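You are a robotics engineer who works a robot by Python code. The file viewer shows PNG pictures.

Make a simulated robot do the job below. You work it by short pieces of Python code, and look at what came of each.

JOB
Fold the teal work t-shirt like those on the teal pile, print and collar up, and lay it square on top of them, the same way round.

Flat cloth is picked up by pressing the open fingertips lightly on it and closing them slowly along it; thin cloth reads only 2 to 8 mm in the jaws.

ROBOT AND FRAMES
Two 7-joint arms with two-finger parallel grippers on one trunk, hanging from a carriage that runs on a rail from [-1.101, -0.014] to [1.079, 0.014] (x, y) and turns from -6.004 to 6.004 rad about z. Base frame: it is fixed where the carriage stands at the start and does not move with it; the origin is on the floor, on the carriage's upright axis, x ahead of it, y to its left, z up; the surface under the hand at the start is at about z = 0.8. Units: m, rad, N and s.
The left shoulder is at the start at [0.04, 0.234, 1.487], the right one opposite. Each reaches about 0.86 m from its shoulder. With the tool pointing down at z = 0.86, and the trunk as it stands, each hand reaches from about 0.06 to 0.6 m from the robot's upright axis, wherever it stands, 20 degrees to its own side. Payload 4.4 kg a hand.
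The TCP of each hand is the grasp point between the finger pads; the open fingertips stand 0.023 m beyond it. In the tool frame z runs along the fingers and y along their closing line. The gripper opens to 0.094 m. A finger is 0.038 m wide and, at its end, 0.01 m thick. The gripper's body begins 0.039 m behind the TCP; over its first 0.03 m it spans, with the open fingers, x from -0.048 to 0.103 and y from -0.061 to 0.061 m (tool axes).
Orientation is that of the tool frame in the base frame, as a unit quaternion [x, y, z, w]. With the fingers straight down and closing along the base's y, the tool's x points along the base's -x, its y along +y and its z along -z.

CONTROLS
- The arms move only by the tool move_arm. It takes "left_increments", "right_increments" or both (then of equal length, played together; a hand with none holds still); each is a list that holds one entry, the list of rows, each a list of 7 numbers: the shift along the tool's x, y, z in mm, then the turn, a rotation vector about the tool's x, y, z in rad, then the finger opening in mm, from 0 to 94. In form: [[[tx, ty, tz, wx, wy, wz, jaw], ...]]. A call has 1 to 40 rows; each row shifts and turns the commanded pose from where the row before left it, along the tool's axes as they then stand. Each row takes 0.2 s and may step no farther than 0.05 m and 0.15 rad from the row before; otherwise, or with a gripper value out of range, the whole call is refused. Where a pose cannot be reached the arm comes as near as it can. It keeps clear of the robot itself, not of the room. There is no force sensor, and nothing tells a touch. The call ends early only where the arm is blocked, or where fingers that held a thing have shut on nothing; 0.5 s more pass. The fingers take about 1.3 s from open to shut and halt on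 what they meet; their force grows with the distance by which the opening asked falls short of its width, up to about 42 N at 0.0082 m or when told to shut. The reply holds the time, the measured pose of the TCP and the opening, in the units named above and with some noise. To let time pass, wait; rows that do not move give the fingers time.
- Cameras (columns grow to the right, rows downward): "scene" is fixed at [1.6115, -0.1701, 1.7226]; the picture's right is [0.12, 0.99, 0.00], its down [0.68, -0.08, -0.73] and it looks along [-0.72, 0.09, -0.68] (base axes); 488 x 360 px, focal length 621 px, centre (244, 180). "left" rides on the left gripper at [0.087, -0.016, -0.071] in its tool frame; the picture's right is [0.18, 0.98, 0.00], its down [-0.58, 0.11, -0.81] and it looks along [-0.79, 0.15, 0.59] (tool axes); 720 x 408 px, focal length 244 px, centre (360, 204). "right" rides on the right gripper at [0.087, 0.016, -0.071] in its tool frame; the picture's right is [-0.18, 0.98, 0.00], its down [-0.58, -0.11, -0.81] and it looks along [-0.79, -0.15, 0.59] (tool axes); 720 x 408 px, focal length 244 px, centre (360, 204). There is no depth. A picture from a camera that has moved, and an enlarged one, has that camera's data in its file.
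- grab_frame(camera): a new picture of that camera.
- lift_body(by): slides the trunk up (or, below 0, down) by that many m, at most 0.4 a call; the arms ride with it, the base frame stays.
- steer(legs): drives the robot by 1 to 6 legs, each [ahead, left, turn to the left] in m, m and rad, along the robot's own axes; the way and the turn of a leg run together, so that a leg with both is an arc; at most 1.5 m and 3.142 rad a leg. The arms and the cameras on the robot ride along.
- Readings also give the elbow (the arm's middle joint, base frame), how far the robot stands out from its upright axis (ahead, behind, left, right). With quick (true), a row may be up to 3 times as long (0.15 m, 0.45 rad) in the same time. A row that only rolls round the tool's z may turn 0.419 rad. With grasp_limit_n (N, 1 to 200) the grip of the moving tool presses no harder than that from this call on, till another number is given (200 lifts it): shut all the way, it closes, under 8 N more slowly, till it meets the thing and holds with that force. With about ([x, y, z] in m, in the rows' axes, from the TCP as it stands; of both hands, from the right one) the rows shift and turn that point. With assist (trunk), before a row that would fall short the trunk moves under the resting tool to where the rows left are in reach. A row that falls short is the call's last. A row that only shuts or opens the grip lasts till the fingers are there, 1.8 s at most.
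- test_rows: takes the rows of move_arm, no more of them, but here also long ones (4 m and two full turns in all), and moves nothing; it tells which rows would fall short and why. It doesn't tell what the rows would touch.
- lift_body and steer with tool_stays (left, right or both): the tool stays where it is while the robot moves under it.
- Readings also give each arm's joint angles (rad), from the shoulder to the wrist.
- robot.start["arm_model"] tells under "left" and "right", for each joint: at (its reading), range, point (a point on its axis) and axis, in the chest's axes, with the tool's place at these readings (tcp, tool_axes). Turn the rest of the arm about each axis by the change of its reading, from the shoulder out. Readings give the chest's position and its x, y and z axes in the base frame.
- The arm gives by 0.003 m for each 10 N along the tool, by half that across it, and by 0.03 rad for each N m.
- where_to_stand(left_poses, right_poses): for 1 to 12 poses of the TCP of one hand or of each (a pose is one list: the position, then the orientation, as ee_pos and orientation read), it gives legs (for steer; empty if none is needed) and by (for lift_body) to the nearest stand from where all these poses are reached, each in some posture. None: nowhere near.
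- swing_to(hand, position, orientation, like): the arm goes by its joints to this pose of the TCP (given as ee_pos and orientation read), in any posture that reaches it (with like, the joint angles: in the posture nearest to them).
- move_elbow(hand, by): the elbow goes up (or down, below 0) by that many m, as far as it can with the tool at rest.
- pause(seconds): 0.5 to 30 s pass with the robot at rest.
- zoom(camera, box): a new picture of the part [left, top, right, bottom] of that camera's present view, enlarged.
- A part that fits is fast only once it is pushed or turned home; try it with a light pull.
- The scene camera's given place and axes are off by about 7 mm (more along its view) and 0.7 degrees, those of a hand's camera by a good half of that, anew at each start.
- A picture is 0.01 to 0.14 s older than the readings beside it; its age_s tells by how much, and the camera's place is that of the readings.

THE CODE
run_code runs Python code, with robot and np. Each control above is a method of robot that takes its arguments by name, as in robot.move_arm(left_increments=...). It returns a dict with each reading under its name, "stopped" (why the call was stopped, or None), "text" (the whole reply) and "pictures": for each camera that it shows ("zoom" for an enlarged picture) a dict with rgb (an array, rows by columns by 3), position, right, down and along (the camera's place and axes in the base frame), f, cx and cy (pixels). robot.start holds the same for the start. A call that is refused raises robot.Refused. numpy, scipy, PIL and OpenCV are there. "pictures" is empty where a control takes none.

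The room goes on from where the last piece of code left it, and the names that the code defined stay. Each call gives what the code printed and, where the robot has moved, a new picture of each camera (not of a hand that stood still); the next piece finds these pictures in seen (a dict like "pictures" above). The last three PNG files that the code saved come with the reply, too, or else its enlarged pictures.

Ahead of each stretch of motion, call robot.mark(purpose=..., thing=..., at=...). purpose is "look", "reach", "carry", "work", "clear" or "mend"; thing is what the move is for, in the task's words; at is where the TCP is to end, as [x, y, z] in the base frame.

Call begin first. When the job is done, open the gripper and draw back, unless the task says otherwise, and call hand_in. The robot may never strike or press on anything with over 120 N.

Request:
begin()

```text
The code runs in /workdir/runs/start0.
clock: 0.0
left_ee_pos: [0.4583, 0.1989, 1.0328]
left_orientation: [0.0, 1.0, -0.001, 0.0]
left_opening: 0.0941
left_joint angles: [0.368, 0.454, -0.651, 1.696, 0.581, -1.714, 0.646]
left_elbow: [0.188, 0.381, 1.174]
right_ee_pos: [0.4578, -0.2438, 1.0329]
right_orientation: [0.001, 1.0, 0.0, -0.001]
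right_opening: 0.0941
right_joint angles: [0.197, 0.194, -0.173, 1.702, 0.23, -1.861, 0.202]
right_elbow: [0.142, -0.301, 1.131]
trunk travel left (down, up): [-0.624, 0.146]
robot x, y, heading: [-0.0017, -0.001, 0.002]
stands out: [0.51, 0.09, 0.46, 0.36]
chest position: [0.0, -0.0, 1.4868]
chest axes: [[1.0, 0.0, 0.0], [0.0, 1.0, 0.0], [0.0, 0.0, 1.0]]
at 0 s; pictures: scene, right, left
```

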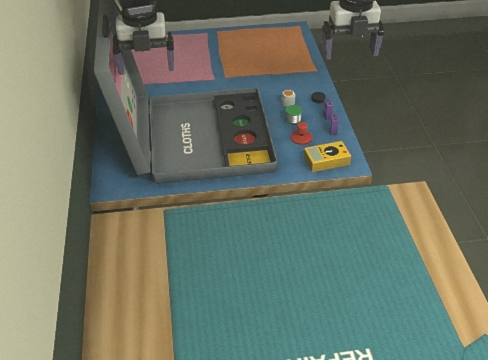

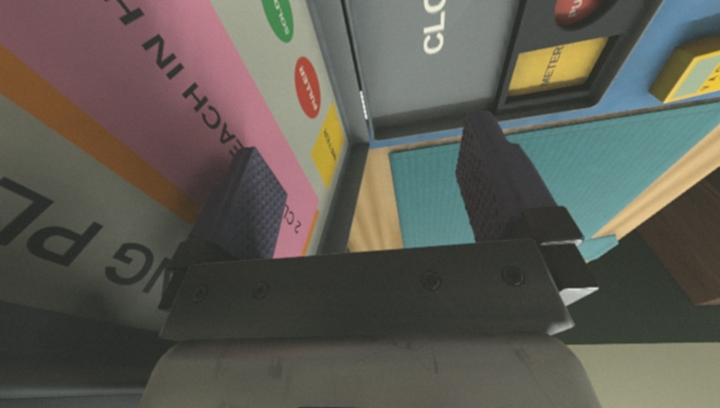

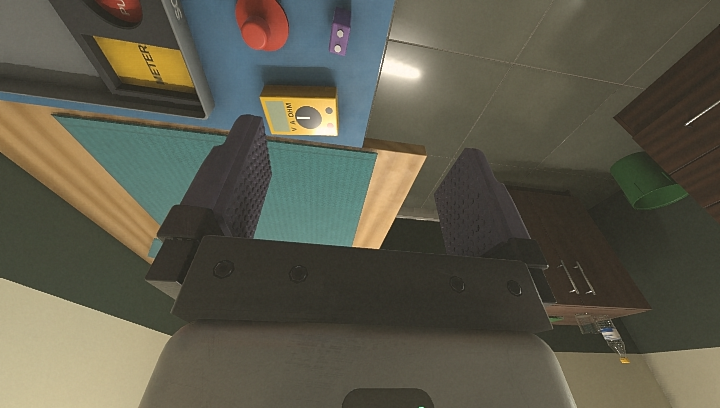

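```python
import json
print(robot.start.keys())
for k,v in robot.start.items():
    if k!='pictures': print(k, v)
for c,p in robot.start['pictures'].items():
    print(c,{k:(v if k!='rgb' else v.shape) for k,v in p.items()})
from PIL import Image
p=robot.start['pictures']['scene']
Image.fromarray(p['rgb']).resize((1464,1080),Image.LANCZOS).save('s0.png')
```

```text
dict_keys(['stopped', 'text', 'clock', 'left_ee_pos', 'left_orientation', 'left_opening', 'left_joint angles', 'left_elbow', 'right_ee_pos', 'right_orientation', 'right_opening', 'right_joint angles', 'right_elbow', 'trunk travel left (down, up)', 'robot x, y, heading', 'stands out', 'chest position', 'chest axes', 'pictures', 'arm_model'])
stopped None
text clock: 0.0
left_ee_pos: [0.4583, 0.1989, 1.0328]
left_orientation: [0.0, 1.0, -0.001, 0.0]
left_opening: 0.0941
left_joint angles: [0.368, 0.454, -0.651, 1.696, 0.581, -1.714, 0.646]
left_elbow: [0.188, 0.381, 1.174]
right_ee_pos: [0.4578, -0.2438, 1.0329]
right_orientation: [0.001, 1.0, 0.0, -0.001]
right_opening: 0.0941
right_joint angles: [0.197, 0.194, -0.173, 1.702, 0.23, -1.861, 0.202]
right_elbow: [0.142, -0.301, 1.131]
trunk travel left (down, up): [-0.624, 0.146]
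robot x, y, heading: [-0.0017, -0.001, 0.002]
stands out: [0.51, 0.09, 0.46, 0.36]
chest position: [0.0, -0.0, 1.4868]
chest axes: [[1.0, 0.0, 0.0], [0.0, 1.0, 0.0], [0.0, 0.0, 1.0]]
clock 0.0
left_ee_pos [0.4583, 0.1989, 1.0328]
left_orientation [0.0, 1.0, -0.001, 0.0]
left_opening 0.0941
left_joint angles [0.368, 0.454, -0.651, 1.696, 0.581, -1.714, 0.646]
left_elbow [0.188, 0.381, 1.174]
right_ee_pos [0.4578, -0.2438, 1.0329]
right_orientation [0.001, 1.0, 0.0, -0.001]
right_opening 0.0941
right_joint angles [0.197, 0.194, -0.173, 1.702, 0.23, -1.861, 0.202]
right_elbow [0.142, -0.301, 1.131]
trunk travel left (down, up) [-0.624, 0.146]
robot x, y, heading [-0.0017, -0.001, 0.002]
stands out [0.51, 0.09, 0.46, 0.36]
chest position [0.0, -0.0, 1.4868]
chest axes [[1.0, 0.0, 0.0], [0.0, 1.0, 0.0], [0.0, 0.0, 1.0]]
arm_model {'left': {'at': [0.36914, 0.45361, -0.65171, 1.69594, 0.58207, -1.71339, 0.6456], 'range': [[-1.15192, 2.96706], [-0.40143, 2.56563], [-2.56563, 2.56563], [0.03491, 2.51327], [-2.86234, 2.86234], [-2.00713, 2.00713], [-3.00197, 3.00197]], 'point': [[0.04, 0.1614, 0.0], [0.04, 0.2343, 0.0], [0.0764, 0.2836, -0.0942], [0.1876, 0.3814, -0.3127], [0.2833, 0.3308, -0.3237], [0.4582, 0.199, -0.292], [0.4583, 0.199, -0.347]], 'axis': [[0.0, -1.0, 0.0], [0.9327, 0.0, 0.3607], [-0.3243, -0.4382, 0.8384], [-0.44, -0.7147, -0.5437], [-0.7904, 0.5956, -0.1432], [-0.6018, -0.7986, 0.0004], [-0.0006, 0.0009, 1.0]], 'slides': [False, False, False, False, False, False, False], 'tcp': [0.4583, 0.1989, -0.454], 'tool_axes': [[-1.0, 0.0001, -0.0006], [0.0001, 1.0, -0.0009], [0.0006, -0.0009, -1.0]]}, 'right': {'at': [0.19722, 0.19321, -0.17244, 1.70152, 0.23073, -1.86104, 0.20281], 'range': [[-1.15192, 2.96706], [-0.40143, 2.56563], [-2.56563, 2.56563], [0.03491, 2.51327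], [-2.86234, 2.86234], [-2.00713, 2.00713], [-3.00197, 3.00197]], 'point': [[0.04, -0.1614, 0.0], [0.04, -0.2344, 0.0], [0.0616, -0.2559, -0.1081], [0.1424, -0.301, -0.3554], [0.2502, -0.2862, -0.3549], [0.458, -0.2438, -0.2918], [0.458, -0.2438, -0.3468]], 'axis': [[0.0, -1.0, 0.0], [-0.9806, 0.0, -0.1959], [0.1923, -0.192, -0.9624], [0.1312, -0.9669, 0.2191], [0.9392, 0.1919, 0.2848], [0.2003, -0.9797, -0.0002], [-0.0014, -0.0001, -1.0]], 'slides': [False, False, False, False, False, False, False], 'tcp': [0.4578, -0.2438, -0.4538], 'tool_axes': [[-1.0, 0.0012, 0.0014], [0.0012, 1.0, -0.0001], [-0.0014, -0.0001, -1.0]]}}
scene {'position': array([ 1.6115, -0.1701,  1.7226]), 'right': array([0.1234, 0.9924, 0.    ]), 'down': array([ 0.679 , -0.0845, -0.7293]), 'along': array([-0.7237,  0.09  , -0.6842]), 'f': 621.3, 'cx': 244.0, 'cy': 180.0, 'age_s': 0.042, 'rgb': (360, 488, 3)}
right {'position': array([ 0.3712, -0.2273,  1.1047]), 'right': array([ 1.853e-01,  9.827e-01, -4.000e-04]), 'down': array([ 0.5818, -0.1093,  0.806 ]), 'along': array([ 0.792 , -0.1496, -0.5919]), 'f': 243.6, 'cx': 360.0, 'cy': 204.0, 'age_s': 0.05, 'rgb': (408, 720, 3)}
left {'position': array([0.3709, 0.1829, 1.1042]), 'right': array([-0.184 ,  0.9829, -0.0013]), 'down': array([0.5801, 0.1097, 0.8071]), 'along': array([ 0.7935,  0.1478, -0.5904]), 'f': 243.6, 'cx': 360.0, 'cy': 204.0, 'age_s': 0.038, 'rgb': (408, 720, 3)}
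at 0 s; pictures: s0.png
```

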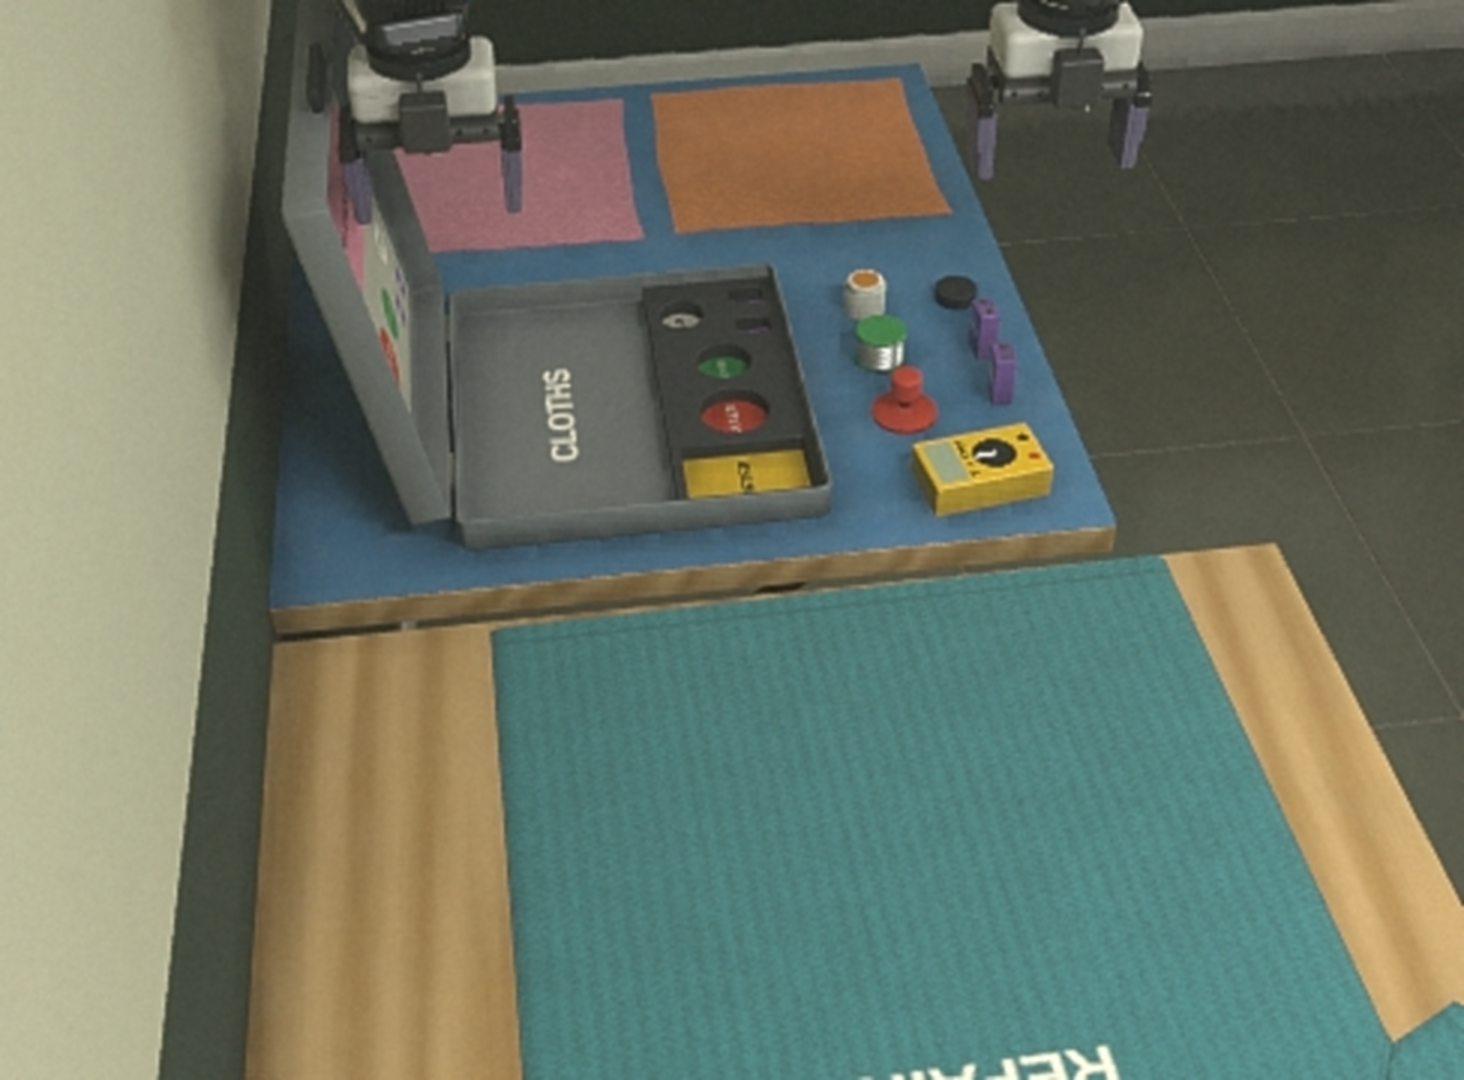

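```python
import cv2
def save(rgb,name,rot=False,s=2):
    im=Image.fromarray(rgb)
    if rot: im=im.rotate(180)
    im=im.resize((int(im.width*s),int(im.height*s)),Image.LANCZOS)
    im.save(name)
P=robot.start['pictures']
save(P['left']['rgb'],'l.png',True)
save(P['right']['rgb'],'r.png',True)
def ray(p,u,v):
    d=np.array(p['along'])+np.array(p['right'])*(u-p['cx'])/p['f']+np.array(p['down'])*(v-p['cy'])/p['f']
    return np.array(p['position']),d
def hit(p,u,v,z):
    o,d=ray(p,u,v); t=(z-o[2])/d[2]; return o+t*d
def proj(p,X):
    d=np.array(X)-np.array(p['position']); a=d@np.array(p['along'])
    return np.array([p['cx']+p['f']*(d@np.array(p['right']))/a, p['cy']+p['f']*(d@np.array(p['down']))/a])
def tri(obs):
    A=np.zeros((3,3));b=np.zeros(3)
    for p,u,v in obs:
        o,d=ray(p,u,v); d=d/np.linalg.norm(d); M=np.eye(3)-np.outer(d,d); A+=M;b+=M@o
    X=np.linalg.solve(A,b)
    return X,[np.round(proj(p,X)-[u,v],1) for p,u,v in obs]
S=P['scene'];L=P['left'];R=P['right']
print('hem corner y-',tri([(S,164,210.5),(L,52,114),(R,390,152)]))
print('hem corner y+',tri([(S,388,185.3),(L,377,153)]))
print('table corner y+',tri([(S,426,181.3),(L,426,155)]))
print('bench corner',tri([(S,371.5,175.5),(L,363,147)]))
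```

```text
hem corner y- (array([ 0.67276227, -0.2302839 ,  0.77281528]), [array([-2.4, -2.2]), array([7.7, 0.4]), array([-0.3,  0.7])])
hem corner y+ (array([0.66107605, 0.26904832, 0.77039082]), [array([-0.5,  0.1]), array([0.6, 0.3])])
table corner y+ (array([0.65365515, 0.36040739, 0.76495359]), [array([-0.3,  0.1]), array([0.4, 0.2])])
bench corner (array([0.63958494, 0.2372712 , 0.78447607]), [array([ 0.3, -0.1]), array([-0.4, -0.2])])
at 0 s; pictures: l.png, r.png
```

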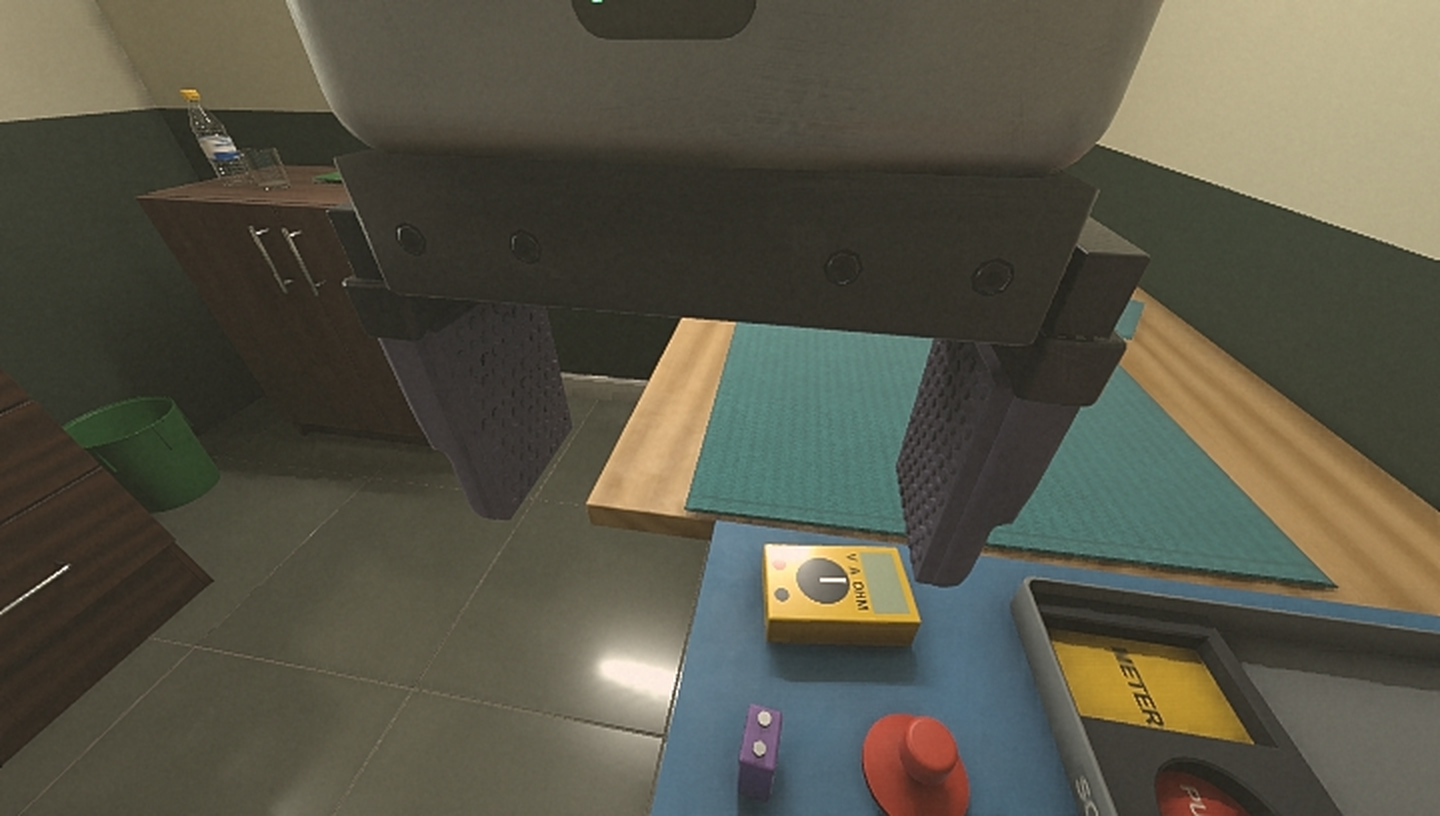

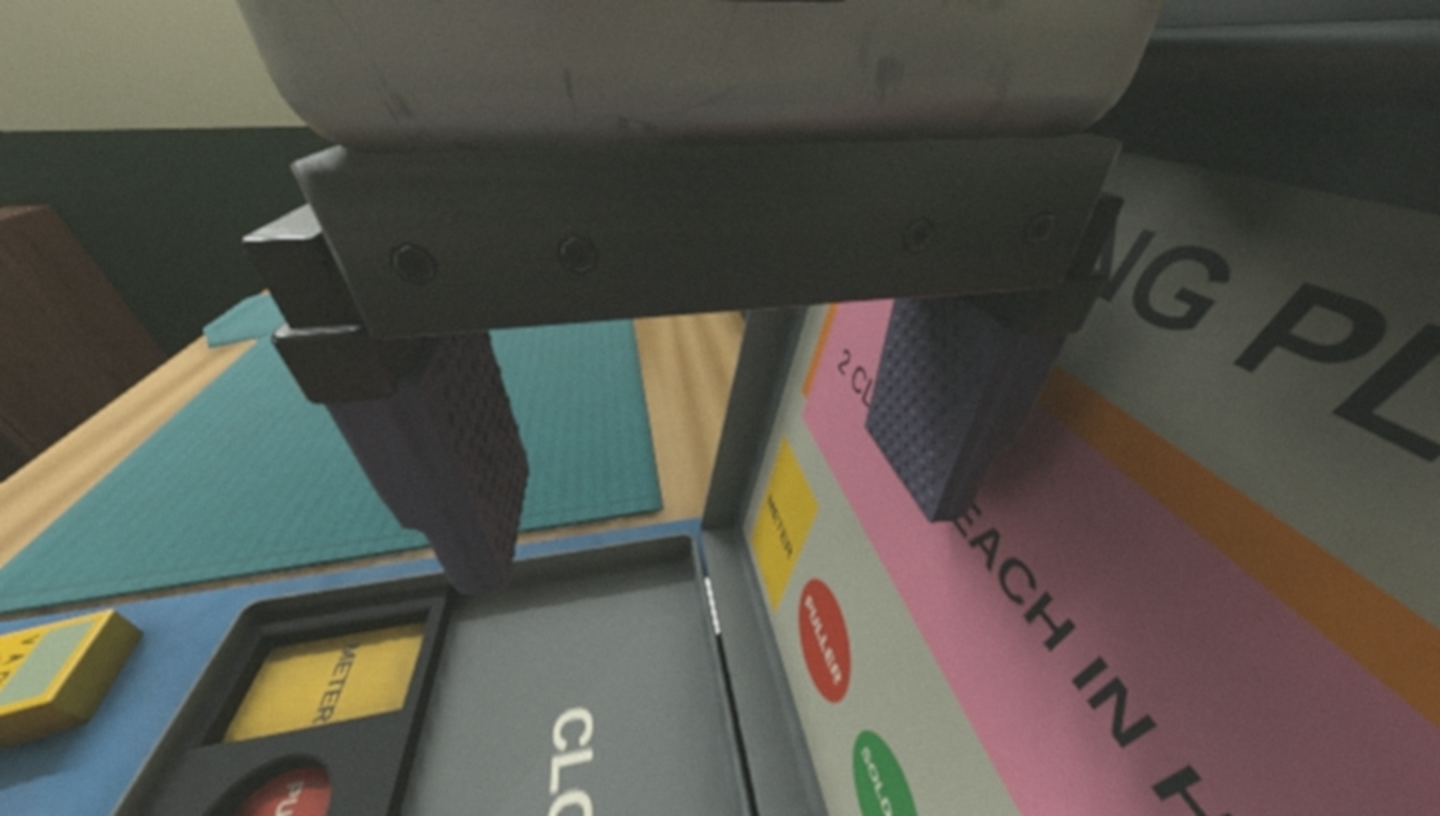

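```python
np.set_printoptions(precision=4,suppress=True)
for n,(u,v) in dict(hemR=(164,210.5),hemL=(388,185.3),tabR=(91,214.5),tabL=(426,181.3),tabR2=(82,359),pit=(464,347),sideR=(174,359),txt=(371,349)).items():
    print(n,hit(S,u,v,0.768))
print('hinge',hit(S,147,173,0.81))
x=hit(S,147,173,0.81)[0]
for (u,v) in [(95,72),(110,70),(137,174)]:
    o,d=ray(S,u,v); print('lid',o+d*(x-o[0])/d[0])
z=robot.zoom(camera='scene',box=[60,0,220,120])
z=robot.zoom(camera='scene',box=[260,280,488,360])
```

```text
hemR [ 0.6751 -0.2257  0.768 ]
hemL [0.6584 0.2714 0.768 ]
tabR [ 0.6679 -0.3796  0.768 ]
tabL [0.6563 0.3596 0.768 ]
tabR2 [ 1.0135 -0.3762  0.768 ]
pit [1.072 0.284 0.768]
sideR [ 1.033  -0.2194  0.768 ]
txt [1.0558 0.1218 0.768 ]
hinge [ 0.5981 -0.2565  0.81  ]
lid [ 0.5981 -0.3251  1.0743]
lid [ 0.5981 -0.2971  1.0765]
lid [ 0.5981 -0.2781  0.8095]
at 0 s; pictures: 002_zoom.png, 003_zoom.png
```

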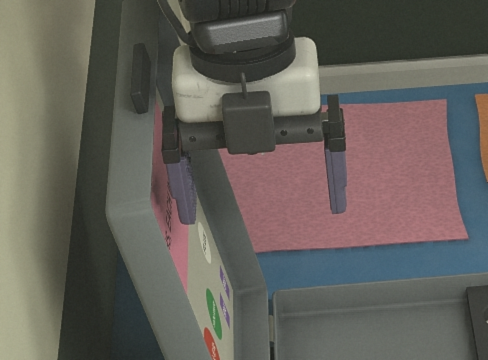

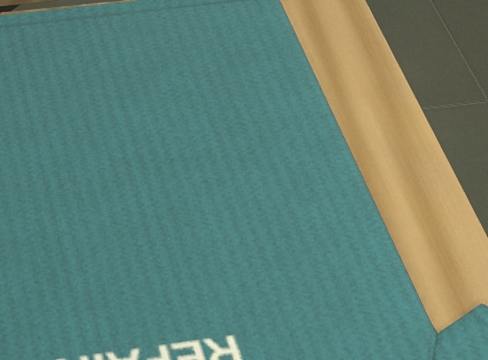

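```python
from scipy.spatial.transform import Rotation as Rot, Slerp
state={'last':robot.start}
cmd={}
def sync(r,hands=('left','right')):
    state['last']=r
    for h in hands:
        cmd[h]=[np.array(r[h+'_ee_pos'],float),Rot.from_quat(r[h+'_orientation']),cmd[h][2] if h in cmd else 94.0]
sync(robot.start)
def rows_from(h,poses):
    p,Rr,j=cmd[h]; rows=[]
    for (p2,R2,j2) in poses:
        t=Rr.inv().apply(np.array(p2)-p)*1000; w=(Rr.inv()*R2).as_rotvec()
        rows.append([float(x) for x in (*t,*w,j2)]); p=np.array(p2,float);Rr=R2
    return rows
def seg(a,b,n,ease=False):
    out=[]; sl=Slerp([0,1],Rot.concatenate([a[1],b[1]]))
    for i in range(1,n+1):
        s=i/n
        if ease: s=0.5*s+0.5*(0.5-0.5*np.cos(np.pi*s))
        out.append((np.array(a[0])*(1-s)+np.array(b[0])*s,sl(s),a[2]*(1-s)+b[2]*s))
    return out
def brief(r):
    print('t',r['clock'],'stopped',r['stopped'])
    for h in ('left','right'):
        print(h,r[h+'_ee_pos'],r[h+'_orientation'],'open',r[h+'_opening'],'elbow',r[h+'_elbow'],'q',r[h+'_joint angles'])
    print('base',r['robot x, y, heading'],'chest',r['chest position'],'out',r['stands out'])
def play(left=None,right=None,test=False,**kw):
    a={}
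    if left is not None: a['left_increments']=[rows_from('left',left)]
    if right is not None: a['right_increments']=[rows_from('right',right)]
    if test:
        r=robot.test_rows(**a); print(r['text']); return r
    r=robot.move_arm(**a,**kw)
    state['last']=r
    for h,ps in (('left',left),('right',right)):
        if ps is not None: cmd[h]=[np.array(ps[-1][0],float),ps[-1][1],ps[-1][2]]
    if r['stopped']: print(r['text']); sync(r)
    return r
DOWN=Rot.from_quat([0,1,0,0])
robot.mark(purpose='look',thing='teal t-shirt and teal pile',at=[0.91,-0.18,1.22])
r=play(left=seg(cmd['left'],([0.458,0.19,1.08],DOWN,94),3), right=seg(cmd['right'],([0.458,-0.18,1.08],DOWN,94),3))
brief(r)
r=robot.lift_body(by=0.14); sync(r); brief(r)
r=robot.steer(legs=[[0.42,0,0]]); sync(r); brief(r)
```

```text
t 1.1 stopped None
left [0.4576, 0.1895, 1.0803] [0.0, 1.0, -0.001, 0.0] open 0.0941 elbow [0.2, 0.381, 1.18] q [0.407, 0.45, -0.63, 1.799, 0.616, -1.841, 0.693]
right [0.4579, -0.1803, 1.0802] [0.001, 1.0, -0.001, -0.001] open 0.0941 elbow [0.162, -0.264, 1.133] q [0.25, 0.101, -0.251, 1.792, 0.171, -2.009, 0.297]
base [-0.0017, -0.001, 0.002] chest [-0.0001, -0.0002, 1.4867] out [0.51, 0.09, 0.46, 0.32]
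t 3.4 stopped None
left [0.4579, 0.19, 1.2191] [0.0, 1.0, -0.001, 0.0] open 0.0941 elbow [0.2, 0.381, 1.319] q [0.407, 0.45, -0.632, 1.796, 0.616, -1.838, 0.693]
right [0.4579, -0.1802, 1.2192] [0.001, 1.0, 0.0, -0.001] open 0.0941 elbow [0.162, -0.264, 1.272] q [0.25, 0.101, -0.25, 1.791, 0.173, -2.007, 0.295]
base [-0.0017, -0.001, 0.002] chest [-0.0, -0.0, 1.6264] out [0.51, 0.09, 0.46, 0.32]
t 6.0 stopped None
left [0.8687, 0.1949, 1.2197] [0.001, 1.0, -0.001, 0.0] open 0.0941 elbow [0.611, 0.386, 1.32] q [0.407, 0.45, -0.632, 1.798, 0.616, -1.84, 0.693]
right [0.8681, -0.1747, 1.2198] [0.001, 1.0, 0.0, -0.001] open 0.0941 elbow [0.572, -0.259, 1.272] q [0.25, 0.099, -0.251, 1.792, 0.173, -2.009, 0.295]
base [0.4103, 0.0036, -0.005] chest [0.4105, 0.0056, 1.6264] out [0.51, 0.09, 0.46, 0.32]
at 6 s; pictures: scene, right, left
```

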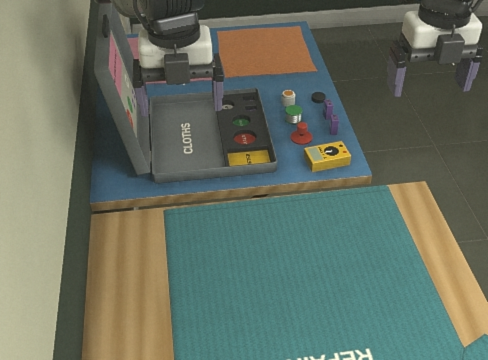

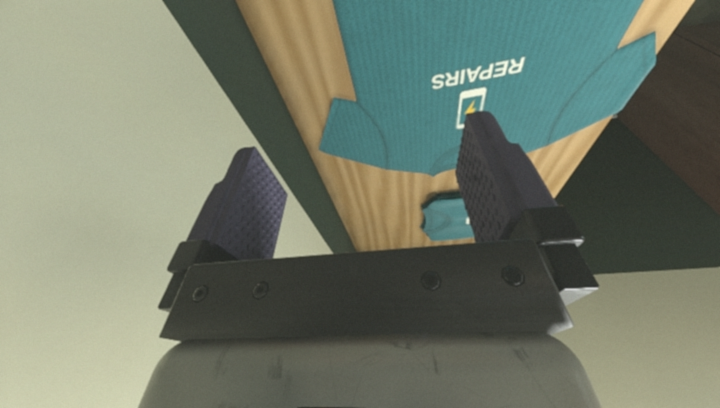

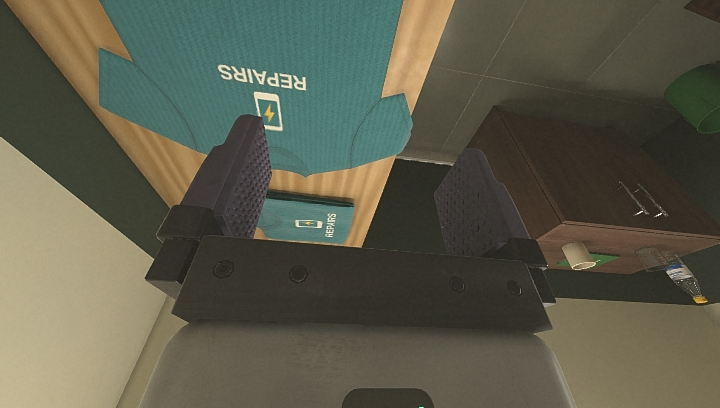

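```python
L1=seen['left'];R1=seen['right'];S1=seen['scene']
def ortho(p,x0,x1,y0,y1,z,res=0.001,grid=0.1,name=None):
    xs=np.arange(x1,x0,-res); ys=np.arange(y1,y0,-res)
    X,Y=np.meshgrid(xs,ys,indexing='ij')
    d=np.stack([X,Y,np.full_like(X,z)],-1)-np.array(p['position'])
    a=d@np.array(p['along'])
    u=p['cx']+p['f']*(d@np.array(p['right']))/a; v=p['cy']+p['f']*(d@np.array(p['down']))/a
    u[a<=0]=-10
    im=cv2.remap(np.ascontiguousarray(p['rgb']),(u-0.5).astype(np.float32),(v-0.5).astype(np.float32),cv2.INTER_CUBIC)
    if grid:
        ov=im.copy()
        for x in np.arange(np.ceil(x0/grid)*grid,x1,grid):
            i=int(round((x1-x)/res)); cv2.line(ov,(0,i),(im.shape[1],i),(255,255,0),1); cv2.putText(im,'%.2f'%x,(2,i-2),0,0.45,(255,60,60),1);cv2.putText(ov,'%.2f'%x,(2,i-2),0,0.45,(255,60,60),1)
        for y in np.arange(np.ceil(y0/grid)*grid,y1,grid):
            j=int(round((y1-y)/res)); cv2.line(ov,(j,0),(j,im.shape[0]),(255,255,0),1); cv2.putText(im,'%.2f'%y,(j+2,12),0,0.45,(255,60,60),1);cv2.putText(ov,'%.2f'%y,(j+2,12),0,0.45,(255,60,60),1)
        im=cv2.addWeighted(im,0.72,ov,0.28,0)
    if name: Image.fromarray(im).save(name)
    return im
ZL1=robot.zoom(camera='left',box=[240,160,390,260])['pictures']['zoom']
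ZR1=robot.zoom(camera='right',box=[390,160,510,260])['pictures']['zoom']
a=ortho(L1,0.85,1.9,-0.45,0.45,0.768,0.0012);b=ortho(R1,0.85,1.9,-0.45,0.45,0.768,0.0012)
Image.fromarray(np.hstack([a,b])).save('o.png')
save(ZL1['rgb'],'zl.png',True,1.5);save(ZR1['rgb'],'zr.png',True,1.5)
print(ZL1['rgb'].shape,ZL1['f'],ZL1['cx'],ZL1['cy'])
```

```text
(408, 720, 3) 994.0 543.6 179.5
at 6 s; pictures: o.png, zl.png, zr.png
```

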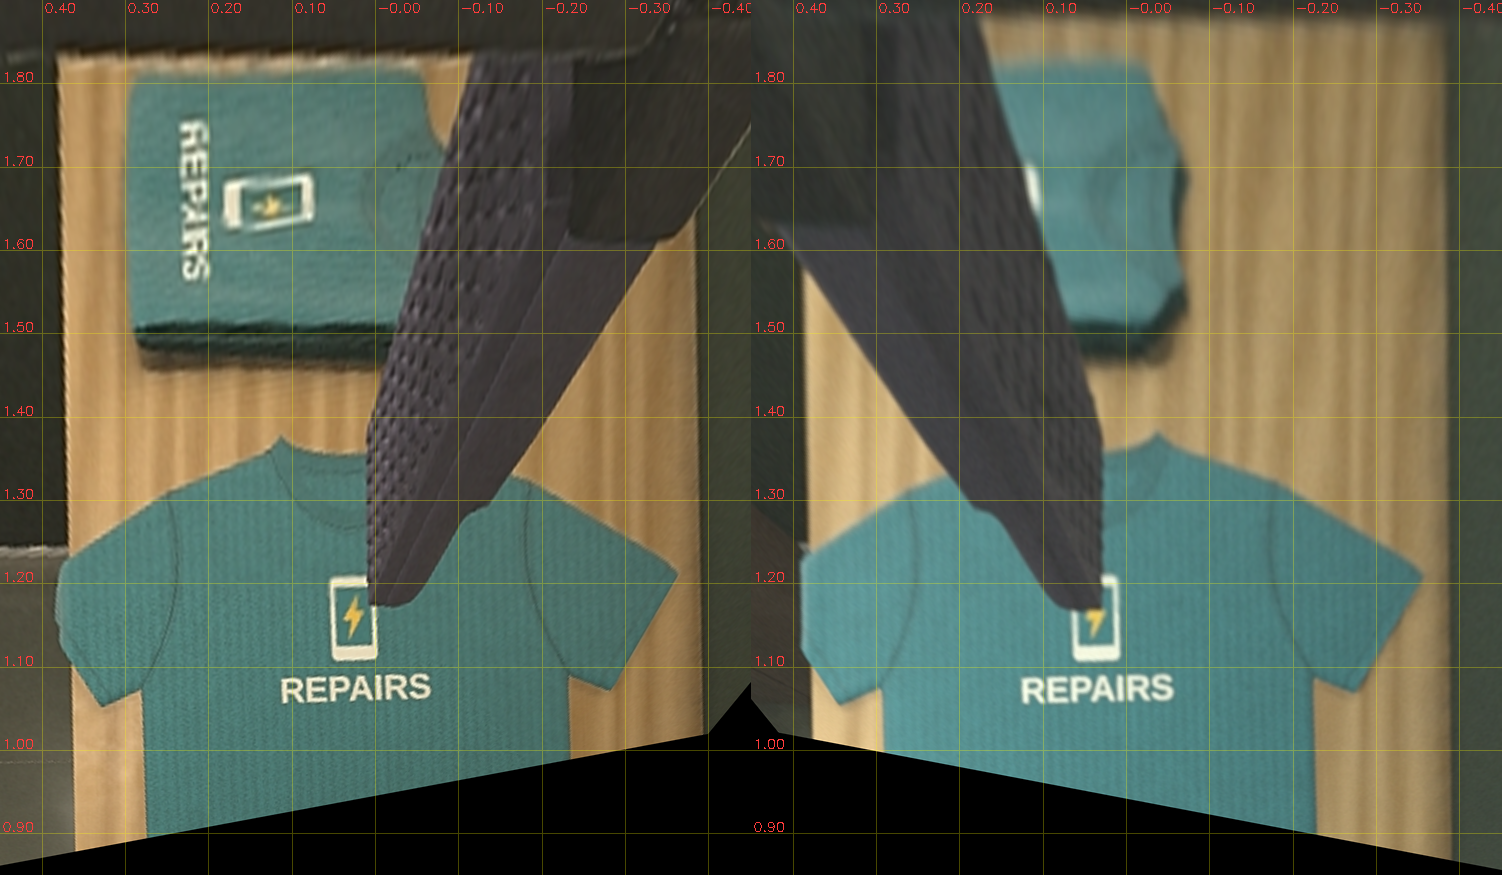

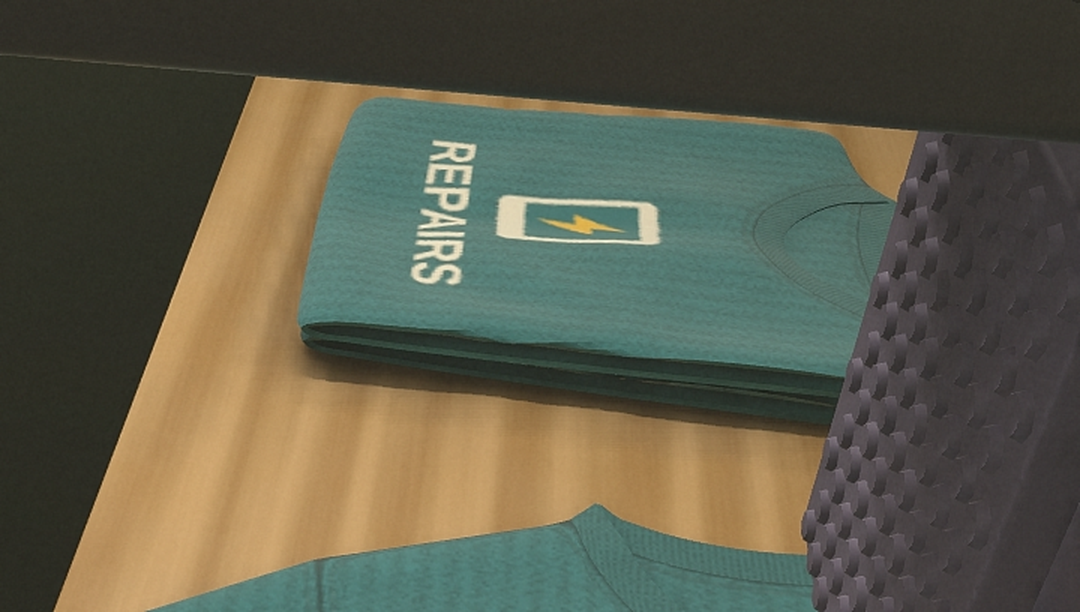

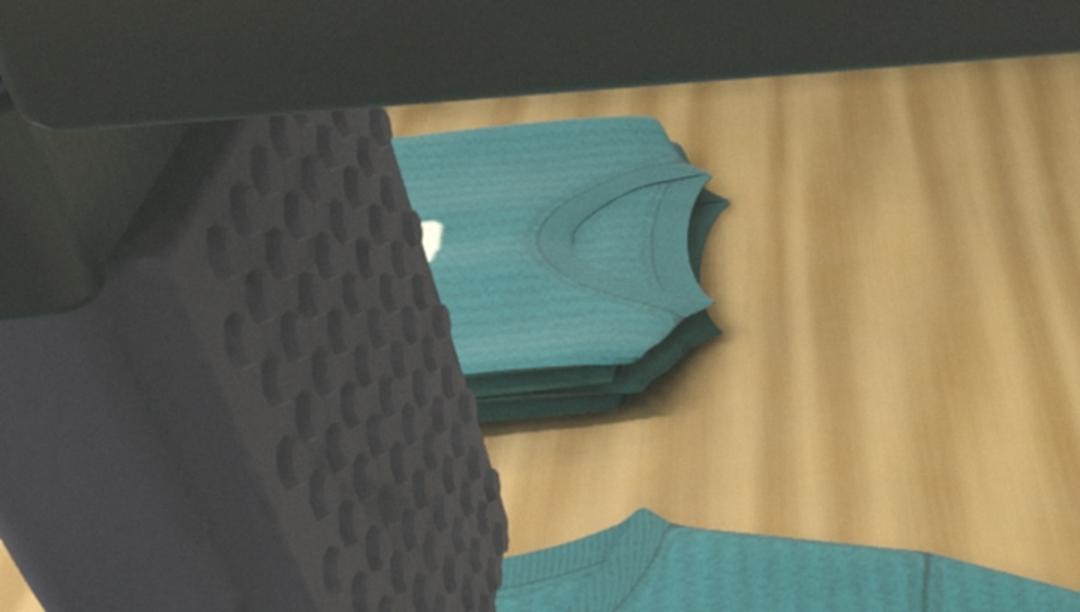

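```python
ZL2=robot.zoom(camera='left',box=[262,180,362,236])['pictures']['zoom']
ZR2=robot.zoom(camera='right',box=[405,180,485,250])['pictures']['zoom']
ZL3=robot.zoom(camera='left',box=[230,70,430,185])['pictures']['zoom']
def enh(rgb,g=0.6): return (255*(rgb/255.)**g).astype(np.uint8)
save(enh(ZL2['rgb']),'zl.png',True,2);save(enh(ZR2['rgb']),'zr.png',True,2);save(ZL3['rgb'],'zl3.png',True,2)
```

```text
at 6 s; pictures: zl.png, zr.png, zl3.png
```

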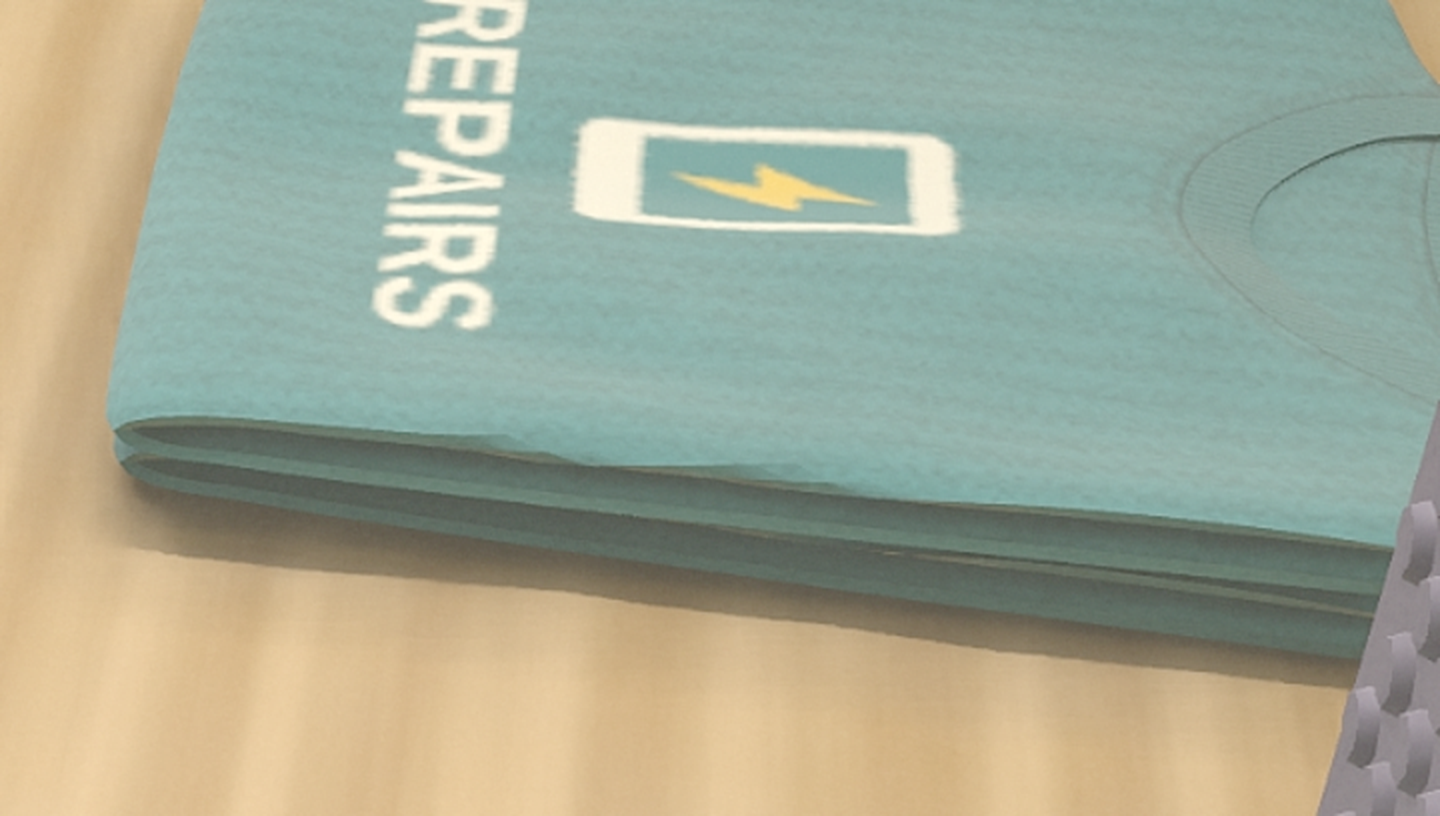

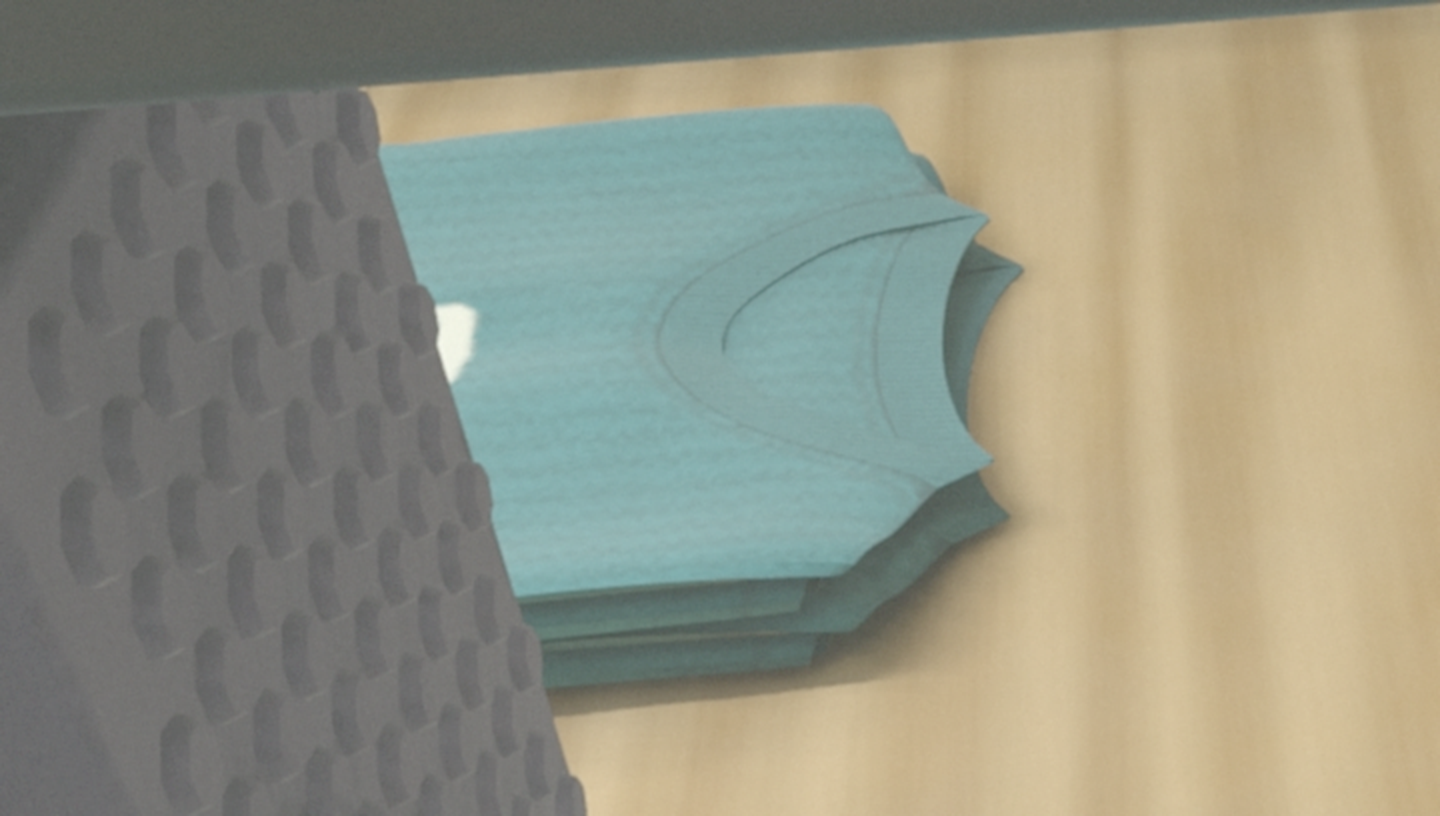

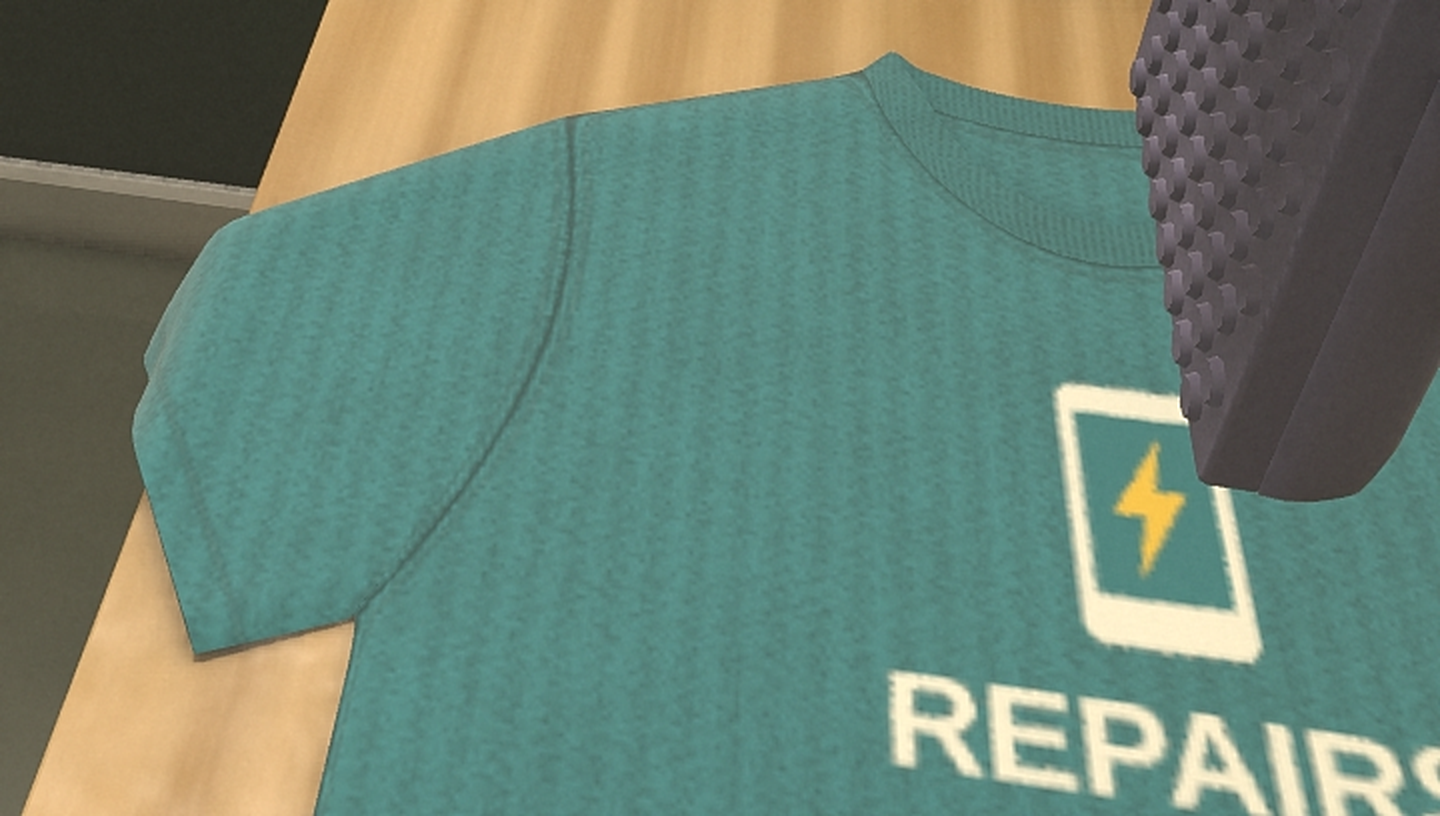

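```python
import time,os
print(os.cpu_count())
def un(u,v,s): return (720-u/s,408-v/s)
print('pile collar',tri([(ZL1,*un(752,229,1.5)),(ZR1,*un(538,238,1.5))]))
print('pile phone top',tri([(ZL1,*un(660,222,1.5)),(ZR1,*un(442,238,1.5))]))
ZL4=robot.zoom(camera='left',box=[80,20,320,156])['pictures']['zoom']
ZR4=robot.zoom(camera='right',box=[305,45,545,181])['pictures']['zoom']
ZR5=robot.zoom(camera='right',box=[480,20,680,160])['pictures']['zoom']
a=ortho(ZL1,1.38,1.85,-0.15,0.40,0.80,0.0007,0.05);b=ortho(ZR1,1.38,1.85,-0.15,0.40,0.80,0.0007,0.05)
Image.fromarray(np.hstack([a,b])).save('o.png')
save(ZL4['rgb'],'zl.png',True,2);save(ZR4['rgb'],'zr.png',True,2)
```

```text
2
pile collar (array([1.5965, 0.0275, 0.809 ]), [array([ 0.1, -1.4]), array([0.1, 1.4])])
pile phone top (array([1.5977, 0.0823, 0.8109]), [array([-0.3,  2.2]), array([-0.4, -2.2])])
at 6 s; pictures: o.png, zl.png, zr.png
```

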